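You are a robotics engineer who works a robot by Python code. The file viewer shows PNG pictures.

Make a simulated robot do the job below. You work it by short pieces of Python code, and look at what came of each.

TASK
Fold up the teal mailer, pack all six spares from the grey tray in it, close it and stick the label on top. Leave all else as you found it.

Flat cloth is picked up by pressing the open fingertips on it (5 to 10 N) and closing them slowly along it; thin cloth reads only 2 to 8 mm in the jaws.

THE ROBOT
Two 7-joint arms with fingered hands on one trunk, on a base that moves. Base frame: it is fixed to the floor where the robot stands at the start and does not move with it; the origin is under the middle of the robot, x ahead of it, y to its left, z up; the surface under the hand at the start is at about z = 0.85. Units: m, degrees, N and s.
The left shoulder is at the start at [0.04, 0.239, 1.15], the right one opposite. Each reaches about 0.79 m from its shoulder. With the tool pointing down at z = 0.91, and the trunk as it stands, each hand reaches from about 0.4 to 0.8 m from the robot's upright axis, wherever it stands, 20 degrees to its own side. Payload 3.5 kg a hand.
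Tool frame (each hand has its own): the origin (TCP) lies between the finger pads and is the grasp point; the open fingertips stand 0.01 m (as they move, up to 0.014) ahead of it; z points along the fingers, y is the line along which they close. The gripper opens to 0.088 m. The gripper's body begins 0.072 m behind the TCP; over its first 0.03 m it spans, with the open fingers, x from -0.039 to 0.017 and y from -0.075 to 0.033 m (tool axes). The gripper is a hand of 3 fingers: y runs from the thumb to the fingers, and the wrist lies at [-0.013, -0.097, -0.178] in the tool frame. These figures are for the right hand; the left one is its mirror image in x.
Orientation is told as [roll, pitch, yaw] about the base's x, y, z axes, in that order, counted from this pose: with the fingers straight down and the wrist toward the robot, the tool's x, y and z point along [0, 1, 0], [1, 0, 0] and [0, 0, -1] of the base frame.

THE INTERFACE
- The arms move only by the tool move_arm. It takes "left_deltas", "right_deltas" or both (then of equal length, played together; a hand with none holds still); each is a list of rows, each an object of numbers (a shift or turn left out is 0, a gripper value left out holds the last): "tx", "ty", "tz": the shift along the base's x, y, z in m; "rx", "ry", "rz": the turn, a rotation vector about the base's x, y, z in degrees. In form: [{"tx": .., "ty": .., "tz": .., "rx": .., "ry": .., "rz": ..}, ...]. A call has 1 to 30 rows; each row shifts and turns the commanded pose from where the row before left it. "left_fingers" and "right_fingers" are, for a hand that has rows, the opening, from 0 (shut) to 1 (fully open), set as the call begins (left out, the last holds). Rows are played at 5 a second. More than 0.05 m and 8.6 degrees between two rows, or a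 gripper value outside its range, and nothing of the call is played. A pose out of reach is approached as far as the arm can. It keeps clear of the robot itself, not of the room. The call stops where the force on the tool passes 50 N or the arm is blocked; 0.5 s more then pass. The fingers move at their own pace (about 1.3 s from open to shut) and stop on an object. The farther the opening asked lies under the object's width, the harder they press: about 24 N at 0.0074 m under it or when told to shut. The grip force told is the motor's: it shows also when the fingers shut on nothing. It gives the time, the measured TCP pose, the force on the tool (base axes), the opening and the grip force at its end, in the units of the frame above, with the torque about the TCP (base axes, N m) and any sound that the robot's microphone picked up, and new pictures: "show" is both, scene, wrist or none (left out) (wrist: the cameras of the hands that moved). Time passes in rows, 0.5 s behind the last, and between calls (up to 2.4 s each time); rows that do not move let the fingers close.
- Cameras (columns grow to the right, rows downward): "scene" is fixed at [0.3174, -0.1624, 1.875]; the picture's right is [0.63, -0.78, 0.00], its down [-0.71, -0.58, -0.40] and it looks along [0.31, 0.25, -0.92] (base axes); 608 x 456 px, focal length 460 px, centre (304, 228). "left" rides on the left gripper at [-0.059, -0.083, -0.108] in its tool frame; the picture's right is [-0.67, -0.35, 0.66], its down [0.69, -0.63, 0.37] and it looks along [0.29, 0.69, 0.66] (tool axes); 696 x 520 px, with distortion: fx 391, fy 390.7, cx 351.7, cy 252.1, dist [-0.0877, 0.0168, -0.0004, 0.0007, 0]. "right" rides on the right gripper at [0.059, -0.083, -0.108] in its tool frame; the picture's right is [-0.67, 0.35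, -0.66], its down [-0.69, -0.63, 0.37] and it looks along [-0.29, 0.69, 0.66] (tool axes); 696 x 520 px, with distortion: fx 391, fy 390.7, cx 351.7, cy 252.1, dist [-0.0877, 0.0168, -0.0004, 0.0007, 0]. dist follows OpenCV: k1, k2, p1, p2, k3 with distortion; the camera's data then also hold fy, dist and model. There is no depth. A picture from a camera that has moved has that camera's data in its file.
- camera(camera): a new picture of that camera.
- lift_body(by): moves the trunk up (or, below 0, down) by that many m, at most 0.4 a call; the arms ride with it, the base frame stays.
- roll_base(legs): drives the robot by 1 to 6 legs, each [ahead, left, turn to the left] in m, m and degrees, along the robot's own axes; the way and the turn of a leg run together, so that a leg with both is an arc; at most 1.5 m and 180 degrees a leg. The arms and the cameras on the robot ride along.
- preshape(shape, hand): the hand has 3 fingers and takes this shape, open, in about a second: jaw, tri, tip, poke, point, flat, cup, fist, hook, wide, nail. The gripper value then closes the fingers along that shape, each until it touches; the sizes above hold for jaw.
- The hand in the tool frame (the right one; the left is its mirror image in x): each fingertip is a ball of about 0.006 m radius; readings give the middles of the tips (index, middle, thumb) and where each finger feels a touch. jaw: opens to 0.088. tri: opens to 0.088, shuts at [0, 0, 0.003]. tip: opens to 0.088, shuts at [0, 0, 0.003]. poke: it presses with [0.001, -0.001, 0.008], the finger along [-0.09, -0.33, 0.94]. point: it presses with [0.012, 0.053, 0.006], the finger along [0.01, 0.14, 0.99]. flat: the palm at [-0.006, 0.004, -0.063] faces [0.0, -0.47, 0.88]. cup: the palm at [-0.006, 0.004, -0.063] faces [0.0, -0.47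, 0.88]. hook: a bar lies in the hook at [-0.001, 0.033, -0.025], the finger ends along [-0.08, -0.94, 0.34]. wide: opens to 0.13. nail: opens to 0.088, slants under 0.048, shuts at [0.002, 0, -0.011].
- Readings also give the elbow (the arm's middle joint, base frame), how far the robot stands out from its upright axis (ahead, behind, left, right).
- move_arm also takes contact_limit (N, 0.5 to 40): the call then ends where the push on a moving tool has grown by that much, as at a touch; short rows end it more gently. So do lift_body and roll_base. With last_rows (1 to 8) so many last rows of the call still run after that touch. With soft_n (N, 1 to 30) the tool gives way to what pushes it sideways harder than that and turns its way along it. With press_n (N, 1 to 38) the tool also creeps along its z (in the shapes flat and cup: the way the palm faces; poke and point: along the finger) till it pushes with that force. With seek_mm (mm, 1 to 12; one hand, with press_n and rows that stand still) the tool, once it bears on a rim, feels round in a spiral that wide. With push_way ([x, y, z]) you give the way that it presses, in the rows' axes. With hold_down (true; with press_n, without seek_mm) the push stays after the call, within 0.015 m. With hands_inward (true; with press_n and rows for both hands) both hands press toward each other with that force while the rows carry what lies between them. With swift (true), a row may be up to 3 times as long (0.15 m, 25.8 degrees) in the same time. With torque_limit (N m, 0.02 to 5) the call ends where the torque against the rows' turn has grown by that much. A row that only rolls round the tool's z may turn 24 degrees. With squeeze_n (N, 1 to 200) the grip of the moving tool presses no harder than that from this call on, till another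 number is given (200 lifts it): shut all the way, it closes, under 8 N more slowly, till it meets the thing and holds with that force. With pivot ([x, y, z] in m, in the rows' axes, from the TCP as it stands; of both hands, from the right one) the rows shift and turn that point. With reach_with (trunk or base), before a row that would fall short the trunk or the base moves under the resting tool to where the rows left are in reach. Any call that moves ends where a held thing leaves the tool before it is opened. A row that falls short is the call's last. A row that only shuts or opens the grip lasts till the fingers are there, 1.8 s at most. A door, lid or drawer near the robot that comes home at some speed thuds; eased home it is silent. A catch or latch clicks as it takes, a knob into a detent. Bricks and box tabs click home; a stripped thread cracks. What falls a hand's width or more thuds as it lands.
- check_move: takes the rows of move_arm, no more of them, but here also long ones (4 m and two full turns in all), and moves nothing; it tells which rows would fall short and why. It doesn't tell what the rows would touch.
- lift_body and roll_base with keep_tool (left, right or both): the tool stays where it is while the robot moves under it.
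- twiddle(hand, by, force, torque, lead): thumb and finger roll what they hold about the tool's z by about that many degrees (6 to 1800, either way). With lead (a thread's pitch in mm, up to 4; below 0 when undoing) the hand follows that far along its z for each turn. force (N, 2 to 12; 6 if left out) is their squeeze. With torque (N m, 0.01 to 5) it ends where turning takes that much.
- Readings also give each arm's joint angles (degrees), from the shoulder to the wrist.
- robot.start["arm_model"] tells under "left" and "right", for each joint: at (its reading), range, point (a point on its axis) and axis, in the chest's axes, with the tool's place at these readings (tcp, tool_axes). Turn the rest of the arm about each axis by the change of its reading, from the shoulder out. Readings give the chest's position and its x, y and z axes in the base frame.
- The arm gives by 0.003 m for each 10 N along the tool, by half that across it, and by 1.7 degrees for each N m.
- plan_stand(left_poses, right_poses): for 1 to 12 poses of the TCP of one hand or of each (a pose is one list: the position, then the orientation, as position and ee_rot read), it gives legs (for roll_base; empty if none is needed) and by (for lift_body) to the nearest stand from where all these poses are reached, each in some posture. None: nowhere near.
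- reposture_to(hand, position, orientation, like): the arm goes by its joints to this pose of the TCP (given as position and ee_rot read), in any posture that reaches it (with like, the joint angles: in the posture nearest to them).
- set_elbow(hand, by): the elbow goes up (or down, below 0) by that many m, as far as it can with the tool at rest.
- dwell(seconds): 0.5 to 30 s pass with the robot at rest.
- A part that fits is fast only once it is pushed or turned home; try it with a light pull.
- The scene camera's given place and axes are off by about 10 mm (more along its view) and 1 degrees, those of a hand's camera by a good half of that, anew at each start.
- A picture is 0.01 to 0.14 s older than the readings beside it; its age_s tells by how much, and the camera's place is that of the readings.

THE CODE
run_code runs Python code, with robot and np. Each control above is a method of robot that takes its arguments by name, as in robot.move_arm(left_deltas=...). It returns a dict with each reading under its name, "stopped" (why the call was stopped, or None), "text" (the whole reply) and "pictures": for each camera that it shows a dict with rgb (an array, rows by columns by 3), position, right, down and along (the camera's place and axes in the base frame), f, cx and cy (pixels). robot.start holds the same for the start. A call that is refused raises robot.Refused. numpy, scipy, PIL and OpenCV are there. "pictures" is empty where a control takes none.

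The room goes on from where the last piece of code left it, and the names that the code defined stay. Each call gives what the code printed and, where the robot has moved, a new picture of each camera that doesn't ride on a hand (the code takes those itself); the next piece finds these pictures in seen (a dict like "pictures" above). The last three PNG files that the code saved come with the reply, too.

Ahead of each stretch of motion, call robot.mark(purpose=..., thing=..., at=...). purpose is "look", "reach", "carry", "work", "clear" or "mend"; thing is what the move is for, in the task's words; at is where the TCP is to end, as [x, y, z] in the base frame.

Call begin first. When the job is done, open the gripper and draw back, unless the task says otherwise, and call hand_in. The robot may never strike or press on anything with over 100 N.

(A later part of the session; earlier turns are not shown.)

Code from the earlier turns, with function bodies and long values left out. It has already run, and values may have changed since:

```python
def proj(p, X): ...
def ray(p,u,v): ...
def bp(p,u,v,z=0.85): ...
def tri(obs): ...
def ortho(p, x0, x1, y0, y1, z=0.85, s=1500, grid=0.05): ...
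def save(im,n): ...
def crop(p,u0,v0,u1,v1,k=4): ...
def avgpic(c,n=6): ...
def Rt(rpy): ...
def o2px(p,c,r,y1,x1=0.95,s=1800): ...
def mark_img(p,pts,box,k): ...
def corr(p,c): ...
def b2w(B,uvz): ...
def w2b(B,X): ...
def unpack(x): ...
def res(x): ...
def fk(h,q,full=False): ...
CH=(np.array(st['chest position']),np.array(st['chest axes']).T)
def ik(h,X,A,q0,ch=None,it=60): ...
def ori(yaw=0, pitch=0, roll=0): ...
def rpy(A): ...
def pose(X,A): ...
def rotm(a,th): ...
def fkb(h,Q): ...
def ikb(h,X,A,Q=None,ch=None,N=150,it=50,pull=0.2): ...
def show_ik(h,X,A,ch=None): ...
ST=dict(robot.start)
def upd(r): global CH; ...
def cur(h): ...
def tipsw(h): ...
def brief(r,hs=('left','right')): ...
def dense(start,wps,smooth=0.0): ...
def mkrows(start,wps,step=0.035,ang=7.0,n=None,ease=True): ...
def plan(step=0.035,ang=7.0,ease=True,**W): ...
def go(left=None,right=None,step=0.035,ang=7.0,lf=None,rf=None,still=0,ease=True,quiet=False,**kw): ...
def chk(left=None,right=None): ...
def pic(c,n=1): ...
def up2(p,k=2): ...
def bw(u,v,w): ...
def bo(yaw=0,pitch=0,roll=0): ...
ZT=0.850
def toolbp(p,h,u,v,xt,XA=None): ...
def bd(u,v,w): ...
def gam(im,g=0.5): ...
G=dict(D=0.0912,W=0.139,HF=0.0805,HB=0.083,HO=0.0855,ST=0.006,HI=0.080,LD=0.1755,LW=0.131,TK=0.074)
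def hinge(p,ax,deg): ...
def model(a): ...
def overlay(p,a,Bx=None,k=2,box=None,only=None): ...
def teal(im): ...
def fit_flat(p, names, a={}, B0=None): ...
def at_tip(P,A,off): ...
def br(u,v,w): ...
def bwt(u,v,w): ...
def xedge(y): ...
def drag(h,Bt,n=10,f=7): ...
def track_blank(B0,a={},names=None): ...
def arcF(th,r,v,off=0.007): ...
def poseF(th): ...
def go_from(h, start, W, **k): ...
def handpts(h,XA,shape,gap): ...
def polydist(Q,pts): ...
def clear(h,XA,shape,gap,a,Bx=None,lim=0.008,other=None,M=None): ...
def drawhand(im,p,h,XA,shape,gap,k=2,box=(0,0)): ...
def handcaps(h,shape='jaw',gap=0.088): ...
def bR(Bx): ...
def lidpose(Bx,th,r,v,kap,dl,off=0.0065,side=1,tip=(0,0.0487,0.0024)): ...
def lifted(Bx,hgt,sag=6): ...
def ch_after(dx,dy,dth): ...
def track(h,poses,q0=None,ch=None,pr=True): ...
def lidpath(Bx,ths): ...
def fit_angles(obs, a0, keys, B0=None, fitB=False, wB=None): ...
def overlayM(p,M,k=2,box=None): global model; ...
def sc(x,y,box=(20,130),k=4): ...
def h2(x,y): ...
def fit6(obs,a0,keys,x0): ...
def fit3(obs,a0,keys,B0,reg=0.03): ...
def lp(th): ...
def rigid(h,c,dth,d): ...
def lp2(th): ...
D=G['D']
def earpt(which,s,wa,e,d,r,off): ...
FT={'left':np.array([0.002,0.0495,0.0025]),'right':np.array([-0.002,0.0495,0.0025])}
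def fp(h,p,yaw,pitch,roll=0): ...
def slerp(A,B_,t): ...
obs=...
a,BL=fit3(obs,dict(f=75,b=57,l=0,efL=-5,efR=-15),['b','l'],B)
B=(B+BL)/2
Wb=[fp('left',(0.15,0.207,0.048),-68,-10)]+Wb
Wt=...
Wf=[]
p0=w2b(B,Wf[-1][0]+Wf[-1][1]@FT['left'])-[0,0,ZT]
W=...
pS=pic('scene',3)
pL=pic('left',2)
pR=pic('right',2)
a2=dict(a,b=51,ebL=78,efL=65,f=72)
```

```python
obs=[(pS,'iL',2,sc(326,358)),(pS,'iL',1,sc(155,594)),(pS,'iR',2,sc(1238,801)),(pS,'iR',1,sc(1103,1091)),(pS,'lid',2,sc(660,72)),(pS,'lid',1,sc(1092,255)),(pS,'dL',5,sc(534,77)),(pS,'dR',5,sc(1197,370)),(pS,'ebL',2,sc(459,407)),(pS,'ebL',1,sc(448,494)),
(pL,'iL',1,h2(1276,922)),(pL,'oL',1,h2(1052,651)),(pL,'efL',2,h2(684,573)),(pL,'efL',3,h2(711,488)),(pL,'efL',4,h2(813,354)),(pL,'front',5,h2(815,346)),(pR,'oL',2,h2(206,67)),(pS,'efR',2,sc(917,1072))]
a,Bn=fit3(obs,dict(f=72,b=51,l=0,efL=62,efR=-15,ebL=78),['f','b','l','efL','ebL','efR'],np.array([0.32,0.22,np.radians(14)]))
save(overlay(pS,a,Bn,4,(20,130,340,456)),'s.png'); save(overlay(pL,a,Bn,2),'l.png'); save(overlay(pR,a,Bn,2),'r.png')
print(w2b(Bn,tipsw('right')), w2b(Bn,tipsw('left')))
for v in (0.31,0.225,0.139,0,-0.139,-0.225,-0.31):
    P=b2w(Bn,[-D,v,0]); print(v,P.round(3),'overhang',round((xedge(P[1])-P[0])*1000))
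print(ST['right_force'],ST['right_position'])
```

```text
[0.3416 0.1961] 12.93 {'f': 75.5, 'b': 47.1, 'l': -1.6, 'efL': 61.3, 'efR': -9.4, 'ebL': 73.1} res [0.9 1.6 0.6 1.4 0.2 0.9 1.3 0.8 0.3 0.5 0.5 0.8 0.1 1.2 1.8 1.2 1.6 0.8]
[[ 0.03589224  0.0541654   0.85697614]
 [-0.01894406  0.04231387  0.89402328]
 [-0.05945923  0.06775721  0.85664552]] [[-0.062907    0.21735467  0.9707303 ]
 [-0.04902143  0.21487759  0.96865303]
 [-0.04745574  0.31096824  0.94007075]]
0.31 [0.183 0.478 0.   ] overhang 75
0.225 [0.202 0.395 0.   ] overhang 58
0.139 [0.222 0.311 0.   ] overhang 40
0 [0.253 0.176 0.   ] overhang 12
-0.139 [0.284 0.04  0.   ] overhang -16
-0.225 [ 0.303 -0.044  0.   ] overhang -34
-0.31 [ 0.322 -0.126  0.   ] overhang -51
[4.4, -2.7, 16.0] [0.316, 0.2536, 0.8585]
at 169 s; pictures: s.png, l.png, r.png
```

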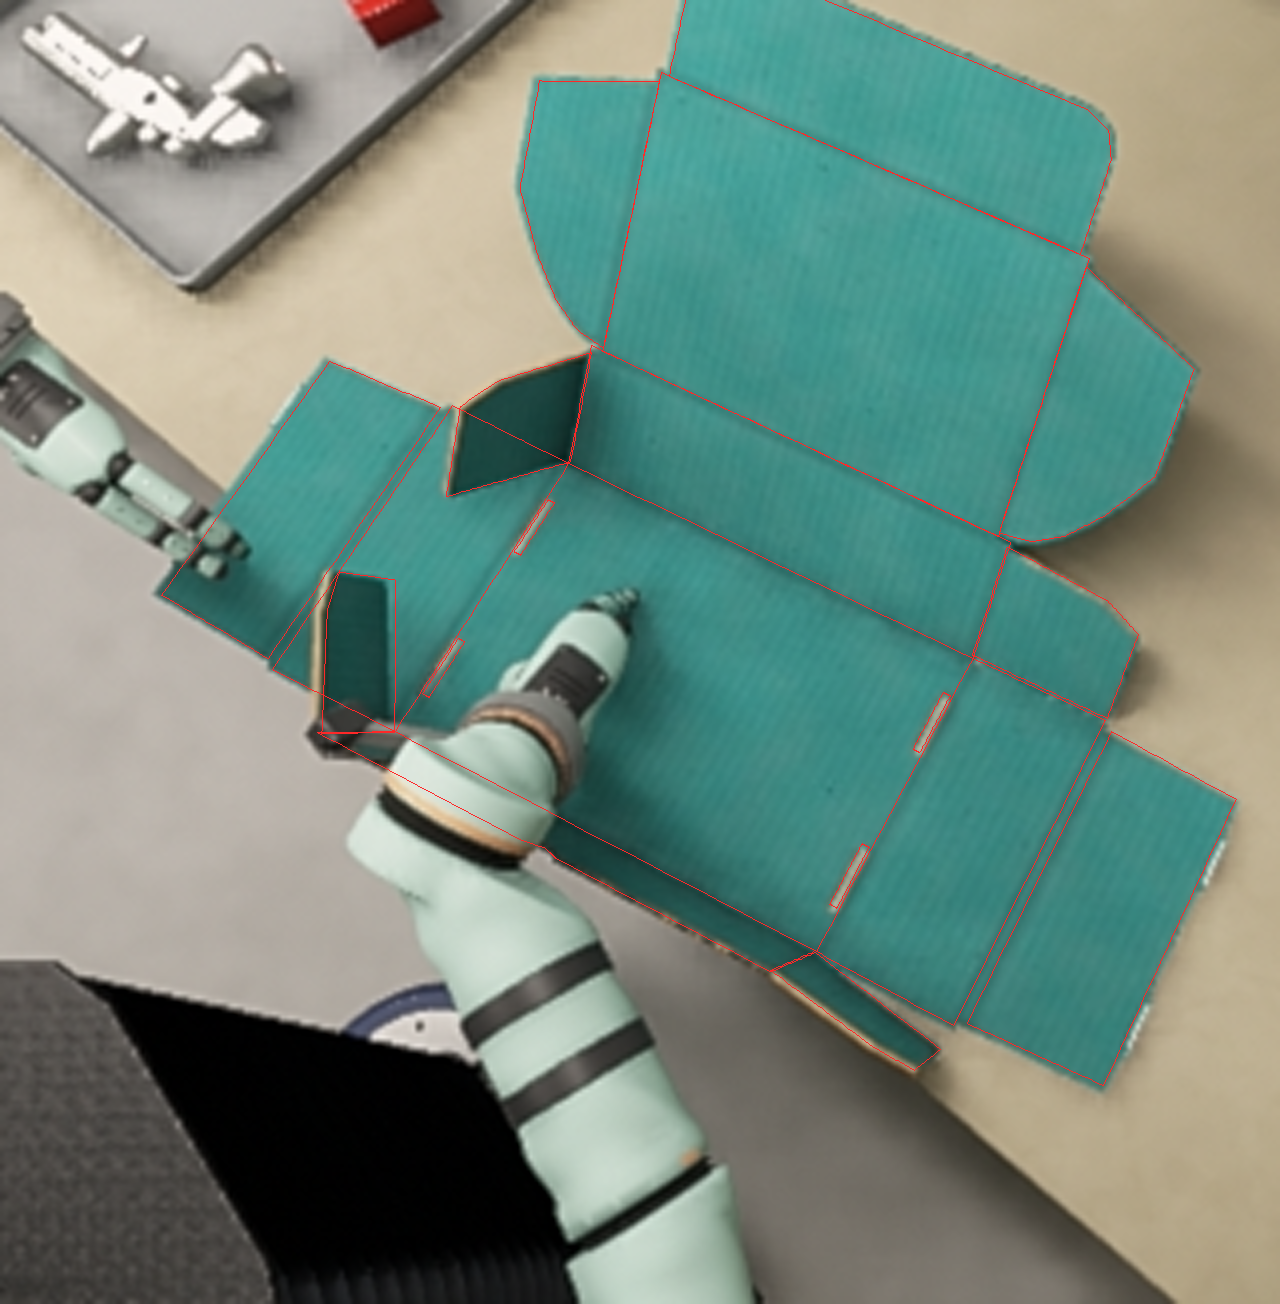

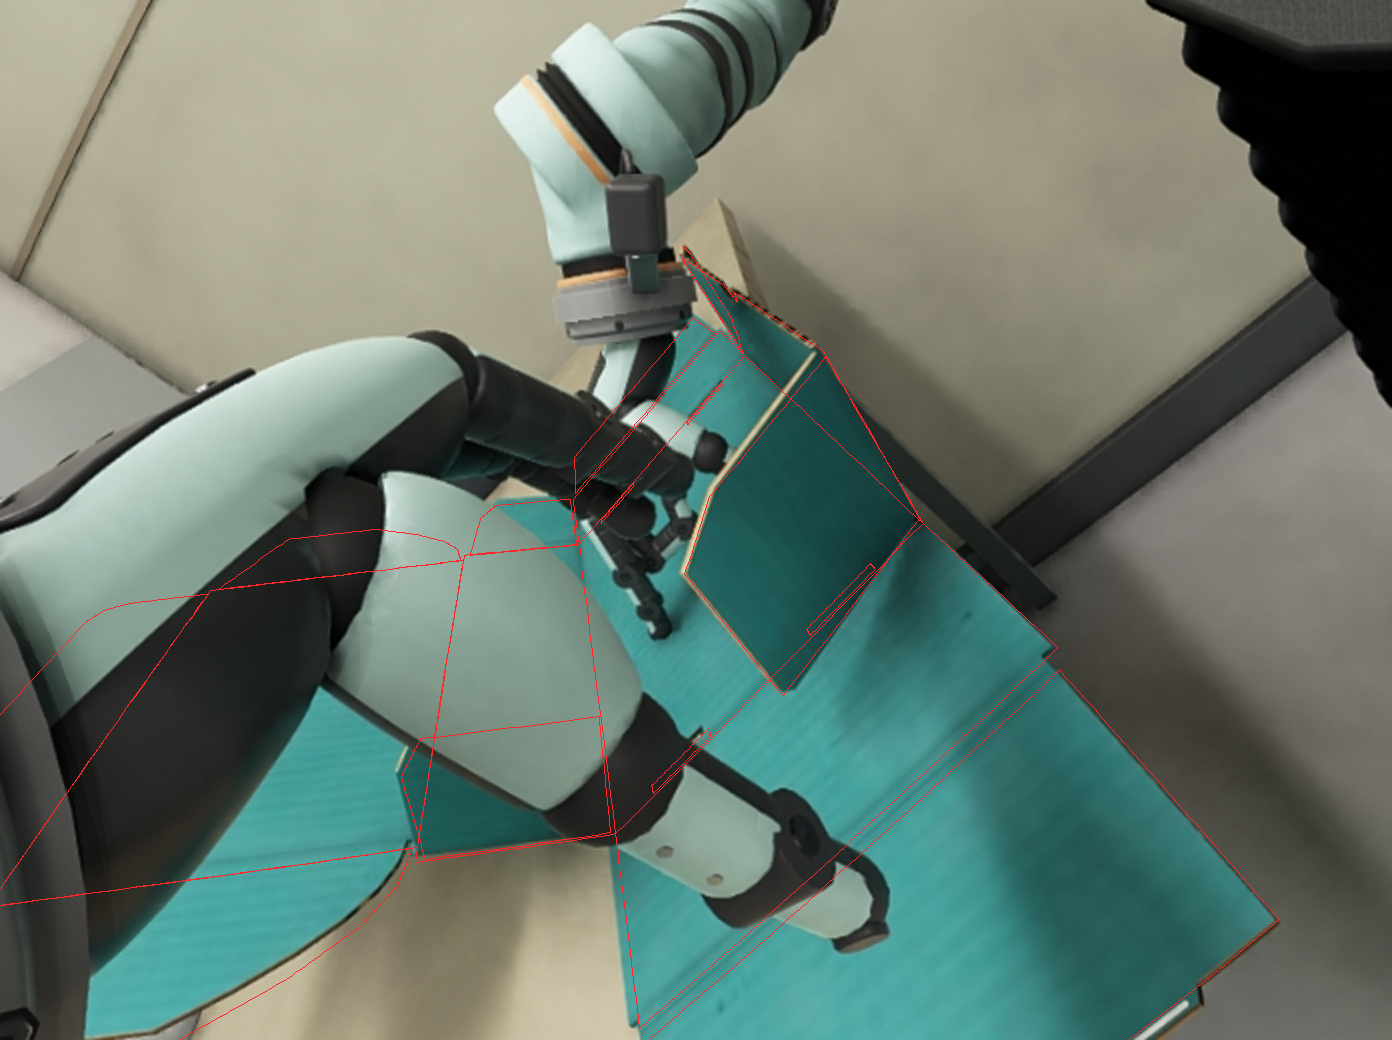

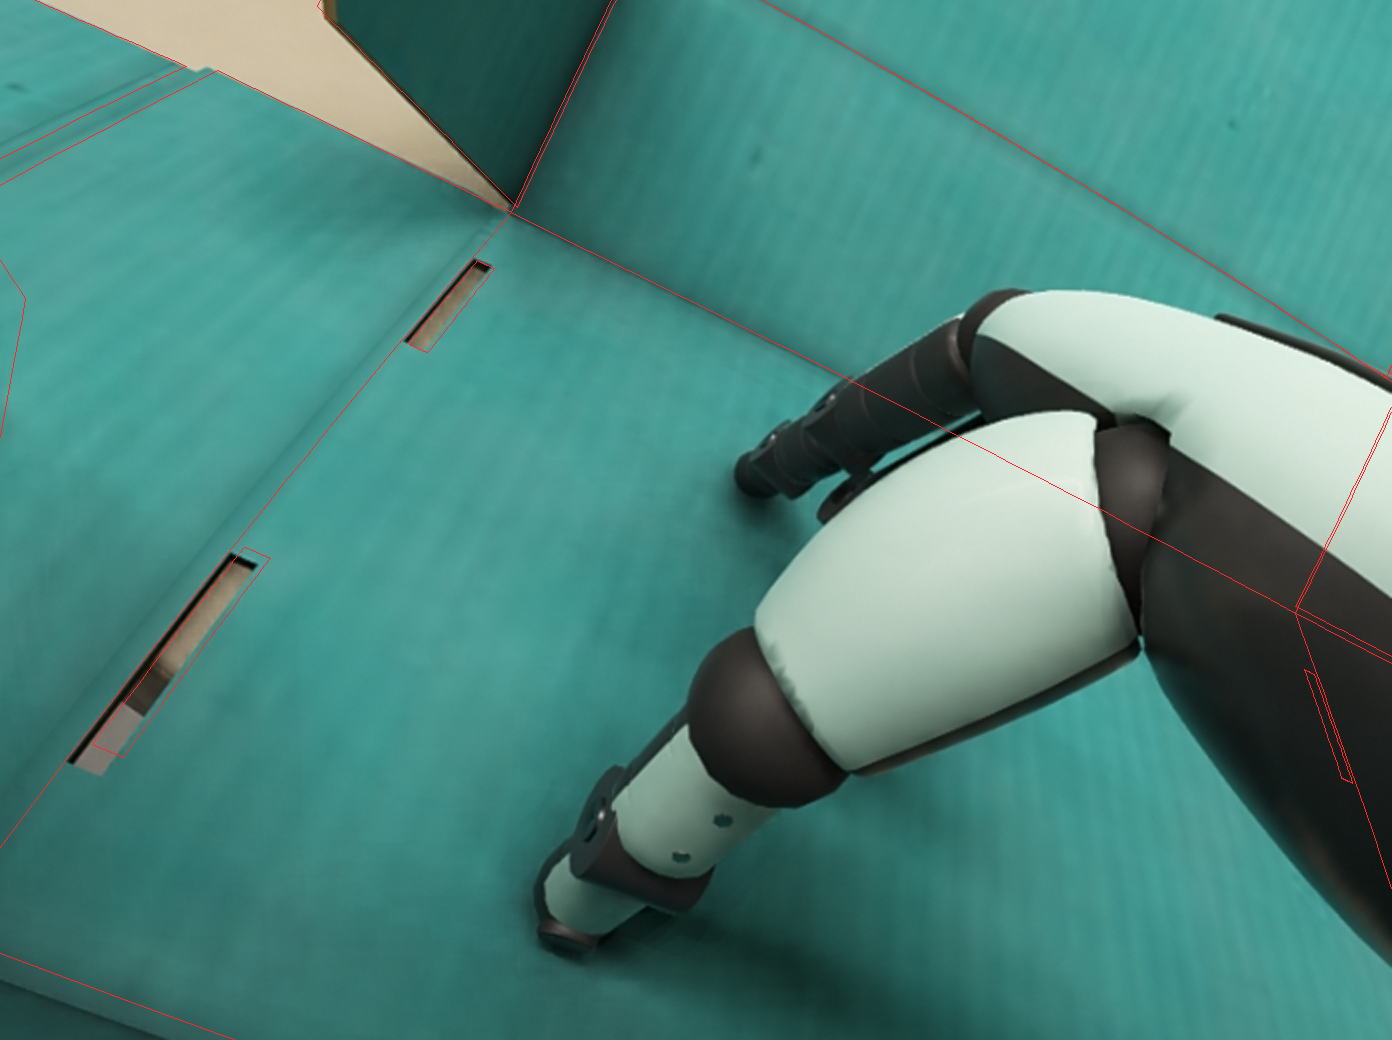

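```python
B=Bn.copy(); a0=dict(a); Wd=G['W']
def wallpt(s,o,r,u,off=0.007):
    o=np.radians(o); return np.array([u,s*(Wd+r*np.cos(o)+off*np.sin(o)),0.001+r*np.sin(o)-off*np.cos(o)])
def report(h,start,W,shape,gap,af,other=None,step=0.015,lim=0.006):
    ps=mkrows(start,W,step,8,ease=False)[1]; worst={}
    for i,P in enumerate(ps):
        for k,v in clear(h,P,shape,gap,af,lim=lim,other=other).items():
            if k not in worst or v<worst[k][0]: worst[k]=(v,i)
    print('  rows',len(ps),worst)
Wa=[fp('left',(-0.056,0.295,0.085),-90,-27),fp('left',(-0.056,0.335,0.03),-88,-38),fp('left',(-0.056,0.335,-0.012),-86,-42),fp('left',(-0.056,0.315,-0.024),-86,-42),fp('left',(-0.056,0.291,-0.024),-86,-42)]
report('left',cur('left'),Wa,'jaw',0.088,a0,lim=0.01)
q=track('left',Wa)
Wr=[]
for o in (6,15,25,37,50,63):
    P=fp('left',wallpt(1,o,0.15,-0.056,np.interp(o,[0,25],[0.016,0.008])),np.interp(o,[0,63],[-86,-80]),np.interp(o,[10,60],[-42,-28])); Wr.append(P)
    print(o,clear('left',P,'jaw',0.088,dict(a0,oL=o),lim=0.01,other=('right',cur('right'),'nail',0.088)))
q=track('left',Wr,q)
Wk=[fp('left',wallpt(1,46,0.15,-0.03,0.008),-76,-26),fp('left',wallpt(1,33,0.15,0.015,0.01),-73,-24),fp('left',wallpt(1,29,0.15,0.062,0.01),-70,-24)]
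report('left',Wr[-1],Wk,'jaw',0.088,dict(a0,oL=31),lim=0.015)
q=track('left',Wk,q)
N,Pp,Rr=handpts('left',Wk[-1],'jaw',0.088); print({n:Pp[N==n][0].round(3) for n in ('cam','wrist','flange','ttip')})
chk(left=Wa+Wr+Wk)
```

```text
rows 17 {'mid/iL': (-7, 16), 'mtip/iL': (6, 15), 'idx/iL': (-4, 16), 'itip/iL': (10, 16)}
   [0.209 0.515 0.915] [  -8   37   32  119  139 -107  -25] err 0.0 mar 25 elb [-0.08  0.68  0.92] d 0.355
   [0.2   0.549 0.851] [ -11   30   33  104  147 -111  -43] err 0.0 mar 17 elb [-0.11  0.65  0.9 ] d 0.414
   [0.199 0.546 0.807] [ -10   25   32   96  147 -112  -51] err 0.0 mar 17 elb [-0.11  0.63  0.89] d 0.442
   [0.203 0.527 0.795] [  -9   22   30   96  143 -111  -52] err 0.0 mar 21 elb [-0.11  0.61  0.88] d 0.441
   [0.209 0.503 0.795] [  -8   20   29   99  139 -108  -52] err 0.0 mar 25 elb [-0.11  0.6   0.87] d 0.432
6 {'idx/iL': -6, 'itip/iL': 0, 'mtip/iL': -5, 'mid/iL': -6}
15 {'idx/iL': -6, 'itip/iL': -2, 'mtip/iL': -5, 'mid/iL': -6}
25 {'idx/iL': -7, 'itip/iL': -3, 'mtip/iL': -3, 'mid/iL': -3}
37 {'idx/iL': -5, 'itip/iL': -2, 'mtip/iL': -4, 'mid/iL': -5}
50 {'idx/iL': -2, 'itip/iL': 0, 'mtip/iL': -5, 'mid/iL': -6}
63 {'idx/iL': 1, 'itip/iL': 1, 'mtip/iL': -5, 'mid/iL': -6}
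   [0.209 0.502 0.821] [ -10   22   29  104  139 -105  -49] err 0.0 mar 25 elb [-0.11  0.61  0.88] d 0.413
   [0.209 0.5   0.849] [ -11   23   29  110  138 -102  -44] err 0.0 mar 26 elb [-0.12  0.62  0.88] d 0.39
   [0.209 0.493 0.879] [-11  26  30 117 135 -98 -38] err 0.0 mar 27 elb [-0.12  0.63  0.89] d 0.362
   [0.211 0.479 0.909] [-11  29  29 124 130 -94 -30] err 0.0 mar 20 elb [-0.11  0.65  0.9 ] d 0.333
   [0.215 0.459 0.938] [ -8  34  28 131 124 -90 -20] err 0.0 mar 13 elb [-0.09  0.66  0.91] d 0.305
   [0.22  0.433 0.96 ] [ -4  38  24 136 117 -87  -9] err 0.0 mar 8 elb [-0.06  0.68  0.92] d 0.284
  rows 10 {'idx/iL': (-7, 7), 'itip/iL': (-6, 6), 'mtip/iL': (-6, 6), 'mid/iL': (-6, 8)}
   [0.234 0.472 0.934] [ -7  38  27 130 117 -87 -15] err 0.0 mar 14 elb [-0.08  0.68  0.92] d 0.308
   [0.271 0.502 0.906] [ -4  38  26 121 115 -87 -19] err 0.0 mar 18 elb [-0.06  0.68  0.92] d 0.351
   [0.314 0.516 0.897] [  2  39  24 112 113 -87 -21] err 0.0 mar 28 elb [-0.03  0.67  0.92] d 0.388
{'cam': array([0.186, 0.596, 0.968]), 'wrist': array([0.237, 0.658, 1.02 ]), 'flange': array([0.265, 0.615, 0.992]), 'ttip': array([0.289, 0.553, 0.875])}
every row is in reach
left fingertips at the last pose, as now bent (base frame): [[0.335, 0.473, 0.915], [0.348, 0.481, 0.914], [0.29, 0.553, 0.875]]
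at 169 s; pictures: scene
```

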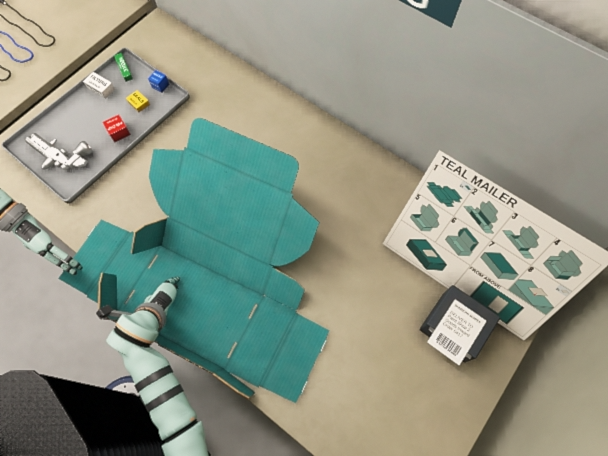

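```python
def mind(h,P,shape,gap,af,panels,parts=None):
    N,Pp,Rr=handpts(h,P,shape,gap); M=model(af); best=(9,None,None)
    m=np.ones(len(N),bool) if parts is None else np.isin(N,parts)
    for n in panels:
        d=polydist(b2w(B,M[n]),Pp[m])-Rr[m]; i=d.argmin()
        if d[i]<best[0]: best=(d[i],N[m][i],(w2b(B,Pp[m][i])-[0,0,ZT]).round(3))
    return best
def touch(h,fn,af,panels,want=0.001,hi=0.06,shape='jaw',gap=0.088,parts=None):
    # come in from far along fn's offset until the hand just touches
    for off in np.arange(hi,-0.02,-0.001):
        d=mind(h,fn(off),shape,gap,af,panels,parts)
        if d[0]<=want: return fn(off),off,d
    return fn(off),off,d
Wr=[]
for o in (0,8,18,30,42,53,63):
    yaw=np.interp(o,[0,63],[-86,-80]); pit=np.interp(o,[8,63],[-55,-36]); rr=np.interp(o,[0,30],[0.142,0.135])
    P,off,d=touch('left',lambda off:fp('left',wallpt(1,o,rr,-0.056,off),yaw,pit),dict(a0,oL=o),['iL']); Wr.append(P); print(o,round(off,3),d, clear('left',P,'jaw',0.088,dict(a0,oL=o),lim=0.012,other=('right',cur('right'),'nail',0.088)))
Wa=[fp('left',(-0.056,0.295,0.085),-90,-29),fp('left',(-0.056,0.335,0.03),-88,-44),fp('left',(-0.056,0.337,-0.012),-86,-53),fp('left',(-0.056,0.312,-0.031),-86,-55),fp('left',(-0.056,0.283,-0.034),-86,-55)]
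report('left',cur('left'),Wa,'jaw',0.088,a0,lim=0.012)
Wk=[]
for o,u,yaw,pit in((47,-0.035,-77,-32),(36,0.005,-73,-27),(27,0.06,-70,-24)):
    P,off,d=touch('left',lambda off:fp('left',wallpt(1,o,0.152,u,off),yaw,pit),dict(a0,oL=o),['iL']); Wk.append(P); print(o,round(off,3),d, clear('left',P,'jaw',0.088,dict(a0,oL=o),lim=0.015))
q=track('left',Wa+Wr+Wk)
chk(left=Wa+Wr+Wk)
```

```text
0 0.034 (np.float64(0.0008959734421345525), np.str_('mid'), array([-0.048,  0.303, -0.007])) {'idx/iL': 10, 'mid/iL': 1}
8 0.03 (np.float64(0.00027197526085802337), np.str_('mid'), array([-0.048,  0.304,  0.016])) {'idx/iL': 10, 'mid/iL': 0}
18 0.027 (np.float64(0.0004305869004827788), np.str_('mid'), array([-0.048,  0.299,  0.045])) {'idx/iL': 10, 'mid/iL': 0, 'mtip/iL': 10}
30 0.023 (np.float64(0.0005800513672072159), np.str_('mid'), array([-0.048,  0.287,  0.077])) {'idx/iL': 10, 'mid/iL': 1, 'mtip/iL': 7}
42 0.018 (np.float64(3.855287894975225e-05), np.str_('mid'), array([-0.048,  0.269,  0.107])) {'idx/iL': 9, 'itip/iL': 11, 'mtip/iL': 4, 'mid/iL': 0}
53 0.014 (np.float64(0.00026201875978152864), np.str_('mid'), array([-0.048,  0.233,  0.114])) {'idx/iL': 8, 'itip/iL': 7, 'mtip/iL': 1, 'mid/iL': 0}
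63 0.013 (np.float64(0.0007215213041624428), np.str_('mid'), array([-0.048,  0.213,  0.129])) {'idx/iL': 8, 'itip/iL': 6, 'mtip/iL': 2, 'mid/iL': 1}
  rows 18 {'mid/iL': (2, 17), 'idx/iL': (11, 17)}
47 0.018 (np.float64(0.0003553991119642549), np.str_('mid'), array([-0.027,  0.262,  0.123])) {'idx/iL': 7, 'itip/iL': 9, 'mtip/iL': 3, 'mid/iL': 0}
36 0.025 (np.float64(0.0005089084270756064), np.str_('mid'), array([0.013, 0.284, 0.098])) {'idx/iL': 5, 'itip/iL': 12, 'mtip/iL': 9, 'mid/iL': 1}
27 0.033 (np.float64(0.00032495157577292107), np.str_('mid'), array([0.068, 0.298, 0.074])) {'idx/iL': 6, 'mid/iL': 0, 'thm/table': 11, 'ttip/table': -6}
   [0.209 0.514 0.913] [  -8   36   32  118  140 -107  -26] err 0.0 mar 24 elb [-0.08  0.67  0.91] d 0.358
   [0.201 0.546 0.847] [ -10   28   33  100  152 -113  -46] err 0.0 mar 12 elb [-0.11  0.64  0.89] d 0.428
   [0.2   0.542 0.8  ] [  -8   23   32   86  157 -118  -55] err 0.0 mar 7 elb [-0.1   0.62  0.88] d 0.473
   [0.206 0.516 0.78 ] [  -5   19   31   84  154 -118  -58] err 0.0 mar 10 elb [-0.09  0.59  0.87] d 0.481
   [0.213 0.488 0.777] [  -5   15   30   86  149 -116  -58] err 0.0 mar 15 elb [-0.09  0.57  0.86] d 0.474
   [0.213 0.486 0.778] [  -5   15   30   87  149 -115  -58] err 0.0 mar 15 elb [-0.09  0.57  0.86] d 0.472
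   [0.213 0.487 0.802] [  -6   15   30   93  149 -113  -55] err 0.0 mar 15 elb [-0.1   0.58  0.86] d 0.454
   [0.212 0.485 0.831] [  -8   16   31  102  145 -108  -50] err 0.0 mar 19 elb [-0.11  0.58  0.86] d 0.422
   [0.213 0.477 0.864] [  -9   17   31  111  139 -102  -43] err 0.0 mar 25 elb [-0.11  0.59  0.87] d 0.385
   [0.215 0.463 0.896] [ -9  20  30 120 133 -97 -35] err 0.0 mar 24 elb [-0.11  0.6   0.87] d 0.349
   [0.219 0.445 0.921] [ -8  22  28 127 126 -93 -27] err 0.0 mar 17 elb [-0.1   0.61  0.88] d 0.32
   [0.222 0.428 0.938] [ -6  25  25 132 120 -90 -19] err 0.0 mar 12 elb [-0.09  0.62  0.88] d 0.299
   [0.23  0.476 0.926] [ -8  30  30 128 123 -91 -21] err 0.0 mar 14 elb [-0.09  0.65  0.9 ] d 0.319
   [0.26  0.505 0.9  ] [ -5  32  29 121 118 -91 -22] err 0.0 mar 20 elb [-0.08  0.65  0.9 ] d 0.35
   [0.309 0.529 0.873] [  1  34  27 109 113 -91 -25] err 0.0 mar 29 elb [-0.04  0.65  0.9 ] d 0.398
every row is in reach
left fingertips at the last pose, as now bent (base frame): [[0.33, 0.487, 0.89], [0.343, 0.494, 0.889], [0.285, 0.567, 0.85]]
at 169 s; pictures: scene
```

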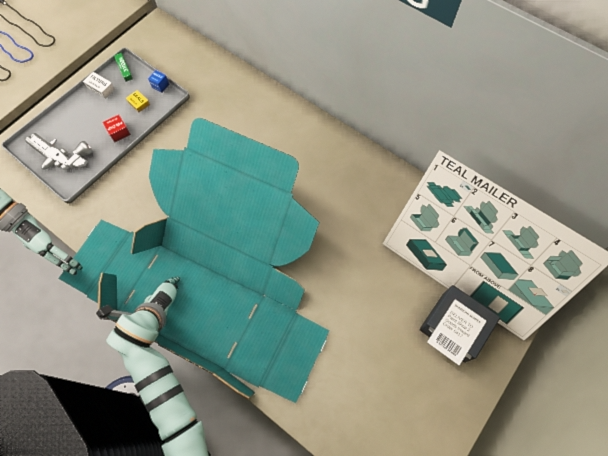

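```python
Wr=[]
for o,u in ((8,-0.056),(18,-0.056),(30,-0.056),(42,-0.054),(55,-0.045),(68,-0.03),(81,-0.015)):
    yaw=np.interp(o,[0,63],[-86,-80]); pit=np.interp(o,[8,63,81],[-55,-36,-30]); rr=np.interp(o,[0,30,60,80],[0.142,0.135,0.135,0.142])
    P,off,d=touch('left',lambda off:fp('left',wallpt(1,o,rr,u,off),yaw,pit),dict(a0,oL=o),['iL']); Wr.append(P); print(o,round(off,3), clear('left',P,'jaw',0.088,dict(a0,oL=o),lim=0.012,other=('right',cur('right'),'nail',0.088)))
print('holder',clear('right',cur('right'),'nail',0.088,dict(a0,oL=84,efL=90,ebL=90),lim=0.02))
Wa=[fp('left',(-0.056,0.295,0.085),-90,-29),fp('left',(-0.056,0.337,0.03),-88,-43),fp('left',(-0.056,0.339,-0.014),-86,-51),fp('left',(-0.056,0.314,-0.035),-86,-55),fp('left',(-0.056,0.283,-0.037),-86,-55)]
report('left',cur('left'),Wa,'jaw',0.088,a0,lim=0.012)
robot.mark(purpose='reach',thing='left side wall of the teal mailer',at=[float(x) for x in Wa[-1][0]])
r=go(left=Wa,step=0.028,ang=8)
pL=pic('left',2); save(overlay(pL,a0,B,2),'l.png'); print(ST['left_touch'])
```

```text
8 0.03 {'idx/iL': 10, 'mid/iL': 0}
18 0.027 {'idx/iL': 10, 'mid/iL': 0, 'mtip/iL': 10}
30 0.023 {'idx/iL': 10, 'mid/iL': 1, 'mtip/iL': 7}
42 0.018 {'idx/iL': 9, 'itip/iL': 11, 'mtip/iL': 4, 'mid/iL': 0}
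55 0.014 {'idx/iL': 8, 'itip/iL': 7, 'mtip/iL': 2, 'mid/iL': 1}
68 0.012 {'idx/iL': 7, 'itip/iL': 5, 'mtip/iL': 1, 'mid/iL': 0}
81 0.01 {'idx/iL': 7, 'itip/iL': 3, 'mtip/iL': 1, 'mid/iL': 0}
holder {'thm/base': 13, 'itip/base': -1, 'mid/base': 15, 'idx/base': 11, 'ttip/base': -2, 'flange/front': 19, 'thm/table': 14, 'itip/table': 1, 'mid/table': 16, 'idx/table': 12, 'ttip/table': 0}
  rows 19 {'mid/iL': (5, 18)}
t 172.1 stopped: None
  left [0.214, 0.4867, 0.7738] [0.2, -54.9, -73.5] F [0.2, -0.4, 0.4] gap 0.0823 grip 0.1 q [-3, 12, 33, 87, 148, -120, -55]
  | right_touch: [[-0.0007, 0.0508, 0.0061], -, [-0.0078, -0.0516, 0.004]]
  | left joints allow a turn about the tool's z of: [170.0, -170.0]
   miss left [ 1.1 -1.3 -0.1] 0.3
[[-0.0002, 0.0358, 0.0075], [0.0078, 0.0563, -0.0244], None]
at 172 s; pictures: scene, l.png
```

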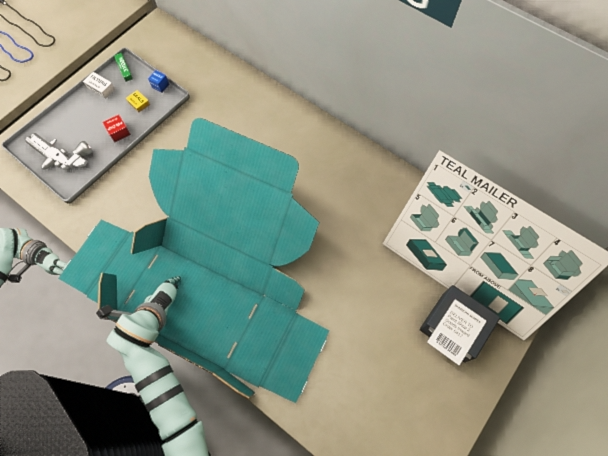

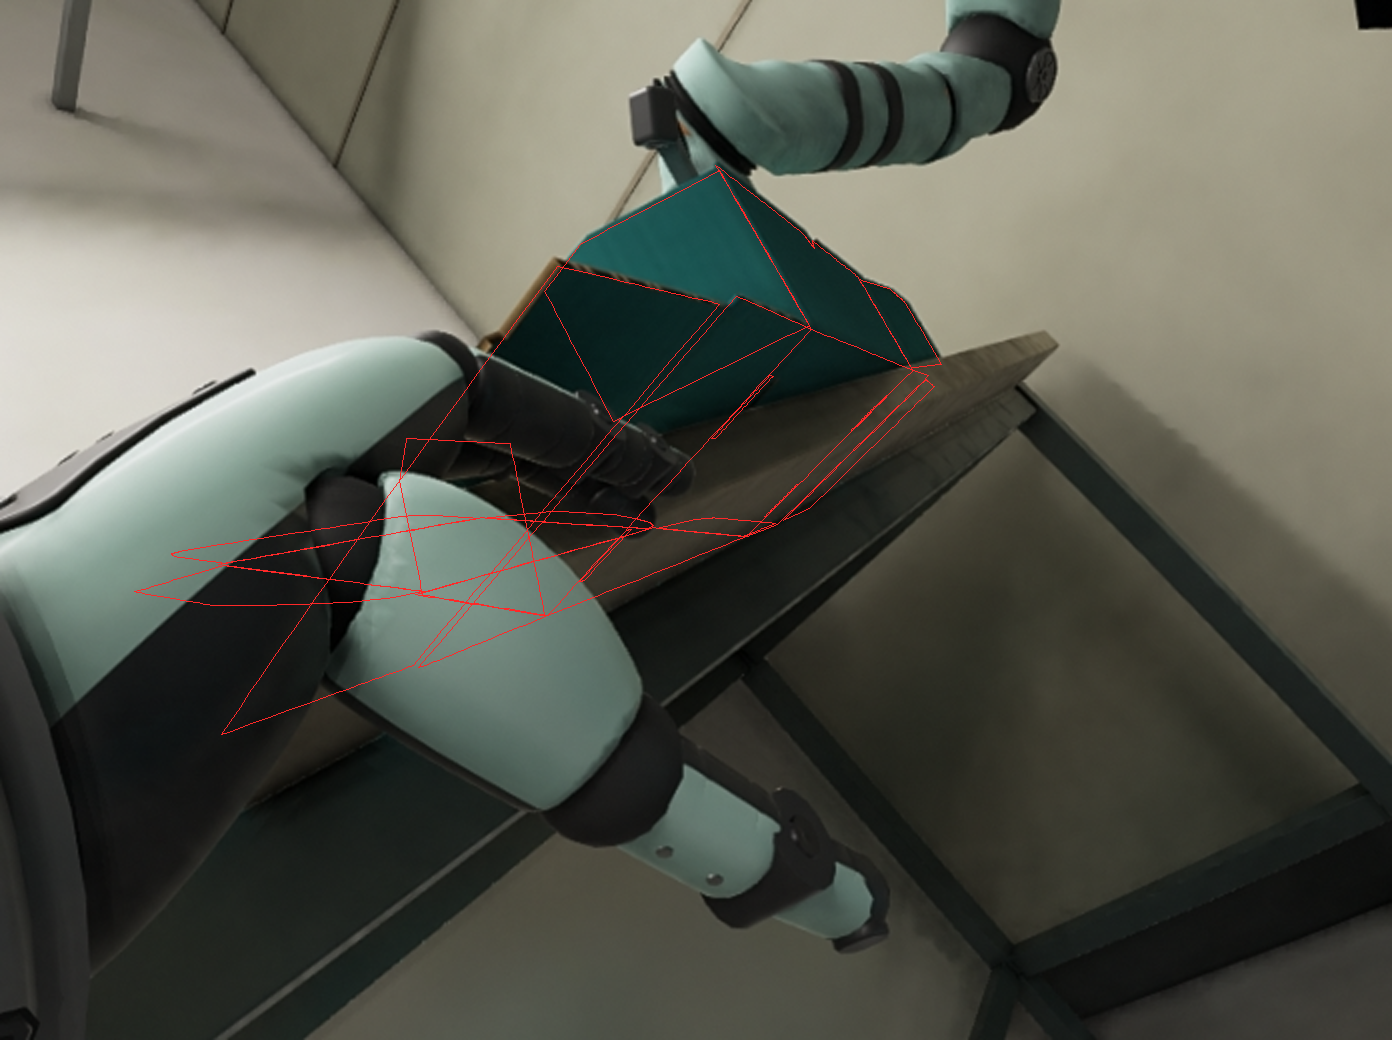

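```python
def upd(r):
    global CH
    for k in ('left_touch','right_touch','left_mean force','right_mean force'): ST[k]=None
    ST.update({k:v for k,v in r.items() if k not in('pictures',)})
    if 'chest position' in r: CH=(np.array(r['chest position']),np.array(r['chest axes']).T)
    return r
robot.mark(purpose='work',thing='left side wall of the teal mailer',at=[float(x) for x in Wr[-1][0]])
r=go(left=Wr,step=0.022,ang=8,still=0)
pS=pic('scene',3); pL=pic('left',2); pR=pic('right',2)
a2=dict(a0,oL=81,efL=85,ebL=85)
save(overlay(pS,a2,B,4,(20,130,340,456)),'s.png'); save(overlay(pL,a2,B,2),'l.png'); save(overlay(pR,a2,B,2),'r.png')
```

```text
t 175.0 stopped: None
  left [0.2701, 0.3992, 0.9672] [0.4, -30.2, -67.2] F [-0.6, 1.4, -0.5] gap 0.0806 grip 0.1 q [10, 27, 21, 131, 112, -99, -2]
  | left_touch: [[-0.0087, 0.0553, 0.0067], -, -]
  | right_touch: [[-0.0012, 0.0507, 0.0061], -, [-0.008, -0.0534, 0.0046]]
  | left joints allow a turn about the tool's z of: [230.0, -40.0]
   miss left [ 0.4 -0.2  0.1] 0.4
at 175 s; pictures: scene, s.png, l.png, r.png
```

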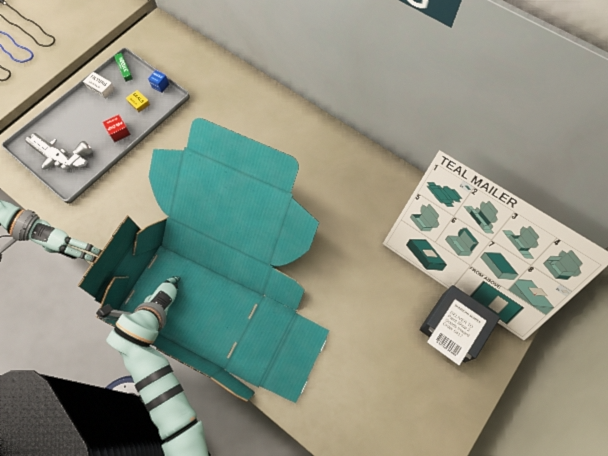

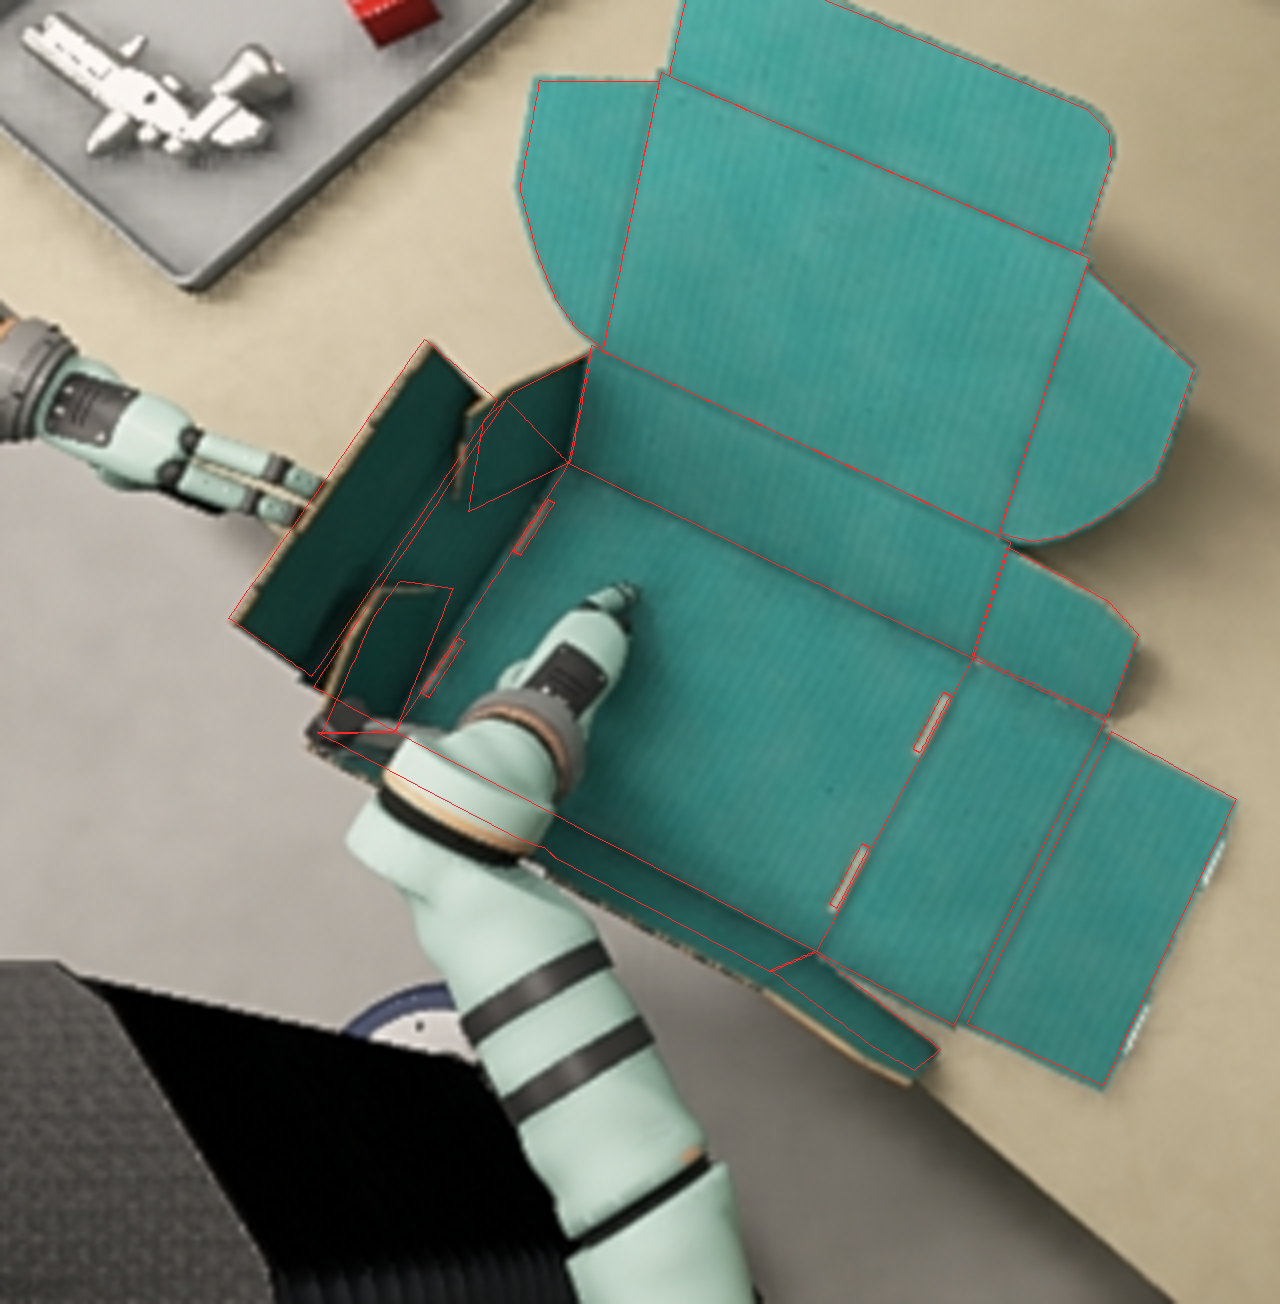

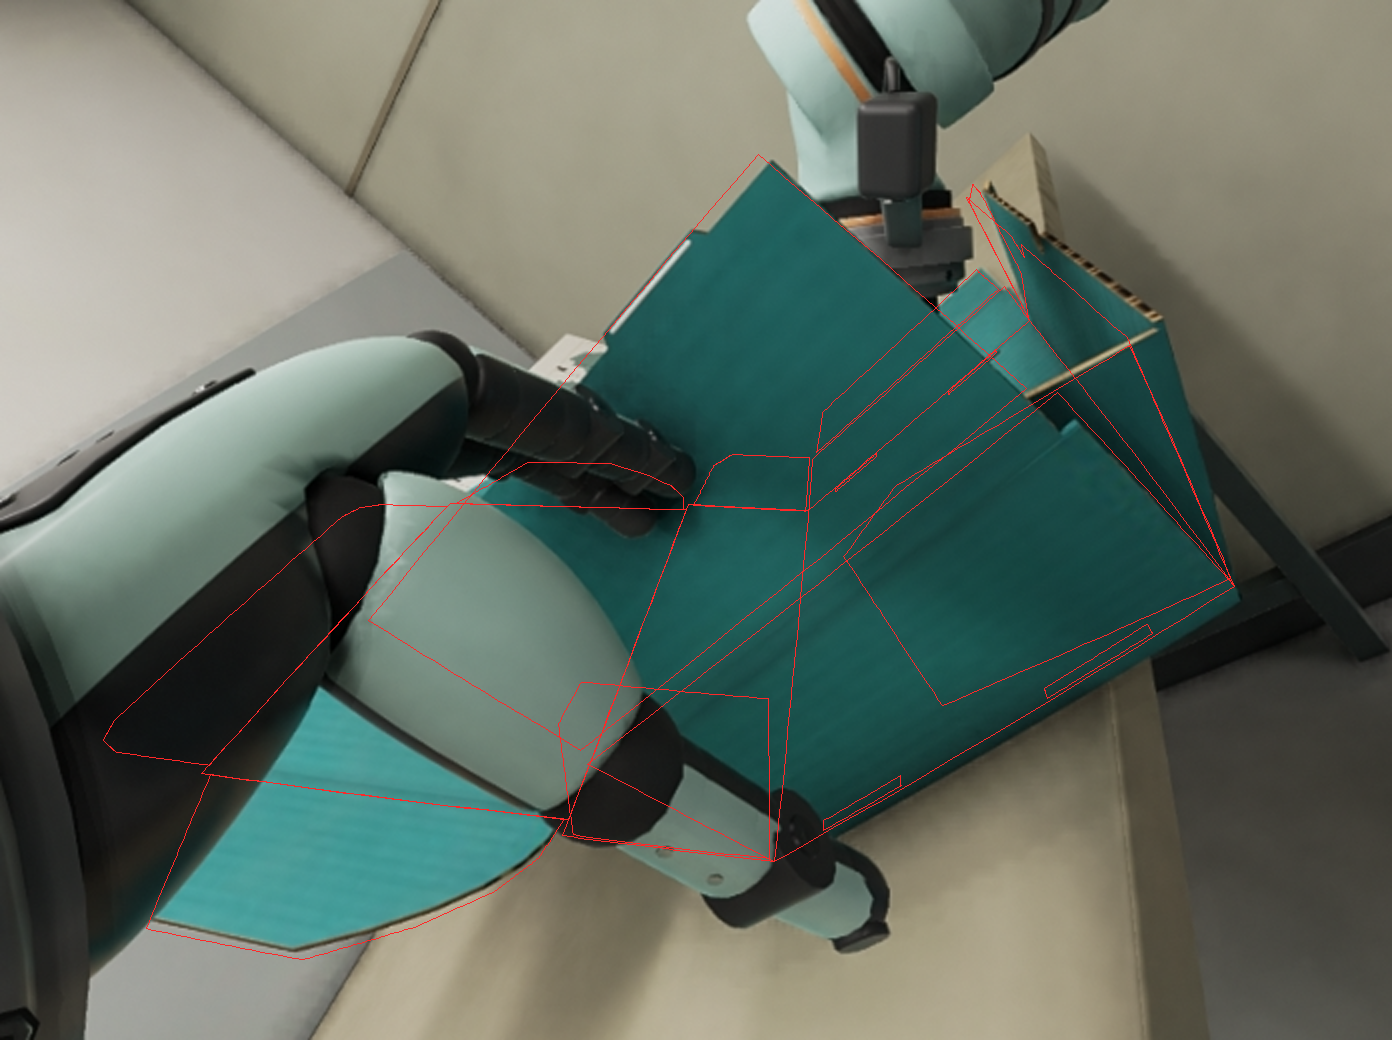

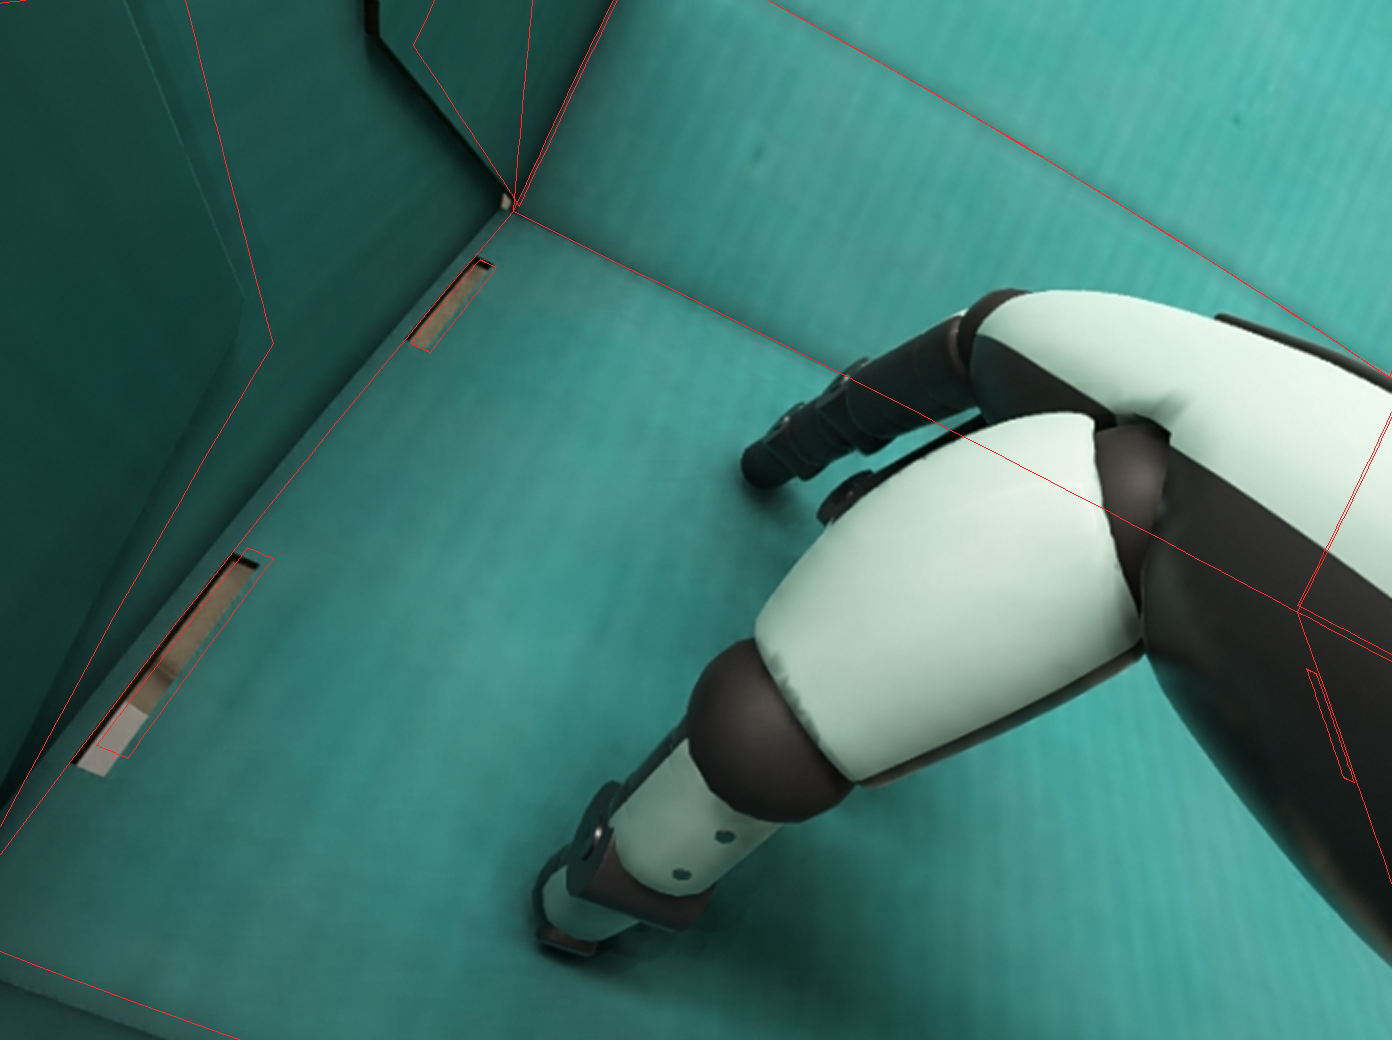

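```python
obs=[(pS,'iR',2,sc(1238,801)),(pS,'iR',1,sc(1103,1091)),(pS,'lid',2,sc(660,72)),(pS,'lid',1,sc(1092,255)),(pS,'dL',5,sc(534,77)),(pS,'dR',5,sc(1197,370)),
(pS,'iL',2,sc(430,342)),(pS,'iL',1,sc(233,622)),(pL,'iL',1,h2(772,160)),(pL,'iL',0,h2(1061,433)),(pL,'oL',1,h2(1076,420)),(pL,'oL',0,h2(1243,597)),(pL,'front',5,h2(1161,318)),(pS,'ebL',2,sc(468,410)),(pS,'efL',2,sc(380,590))]
a2,Bn=fit3(obs,dict(a0,oL=75,sL=7,iL=7,efL=80,ebL=78),['f','b','efL','ebL','oL','sL','iL'],B)
save(overlay(pL,a2,Bn,2),'l.png'); save(gam(crop(pS,60,200,190,330,8),0.6) ,'s.png'); save(gam(pR['rgb'],0.55),'r.png')
```

```text
[0.3411 0.1964] 12.86 {'f': 69.7, 'b': 46.9, 'l': -1.6, 'efL': 83.2, 'efR': -9.4, 'ebL': 77.5, 'oL': 71.9, 'sL': -17.7, 'iL': 39.7} res [0.9 1.1 0.4 0.8 1.4 0.9 0.3 0.2 0.7 0.9 0.9 1.6 0.5 0.3 0.1]
at 175 s; pictures: l.png, s.png, r.png
```

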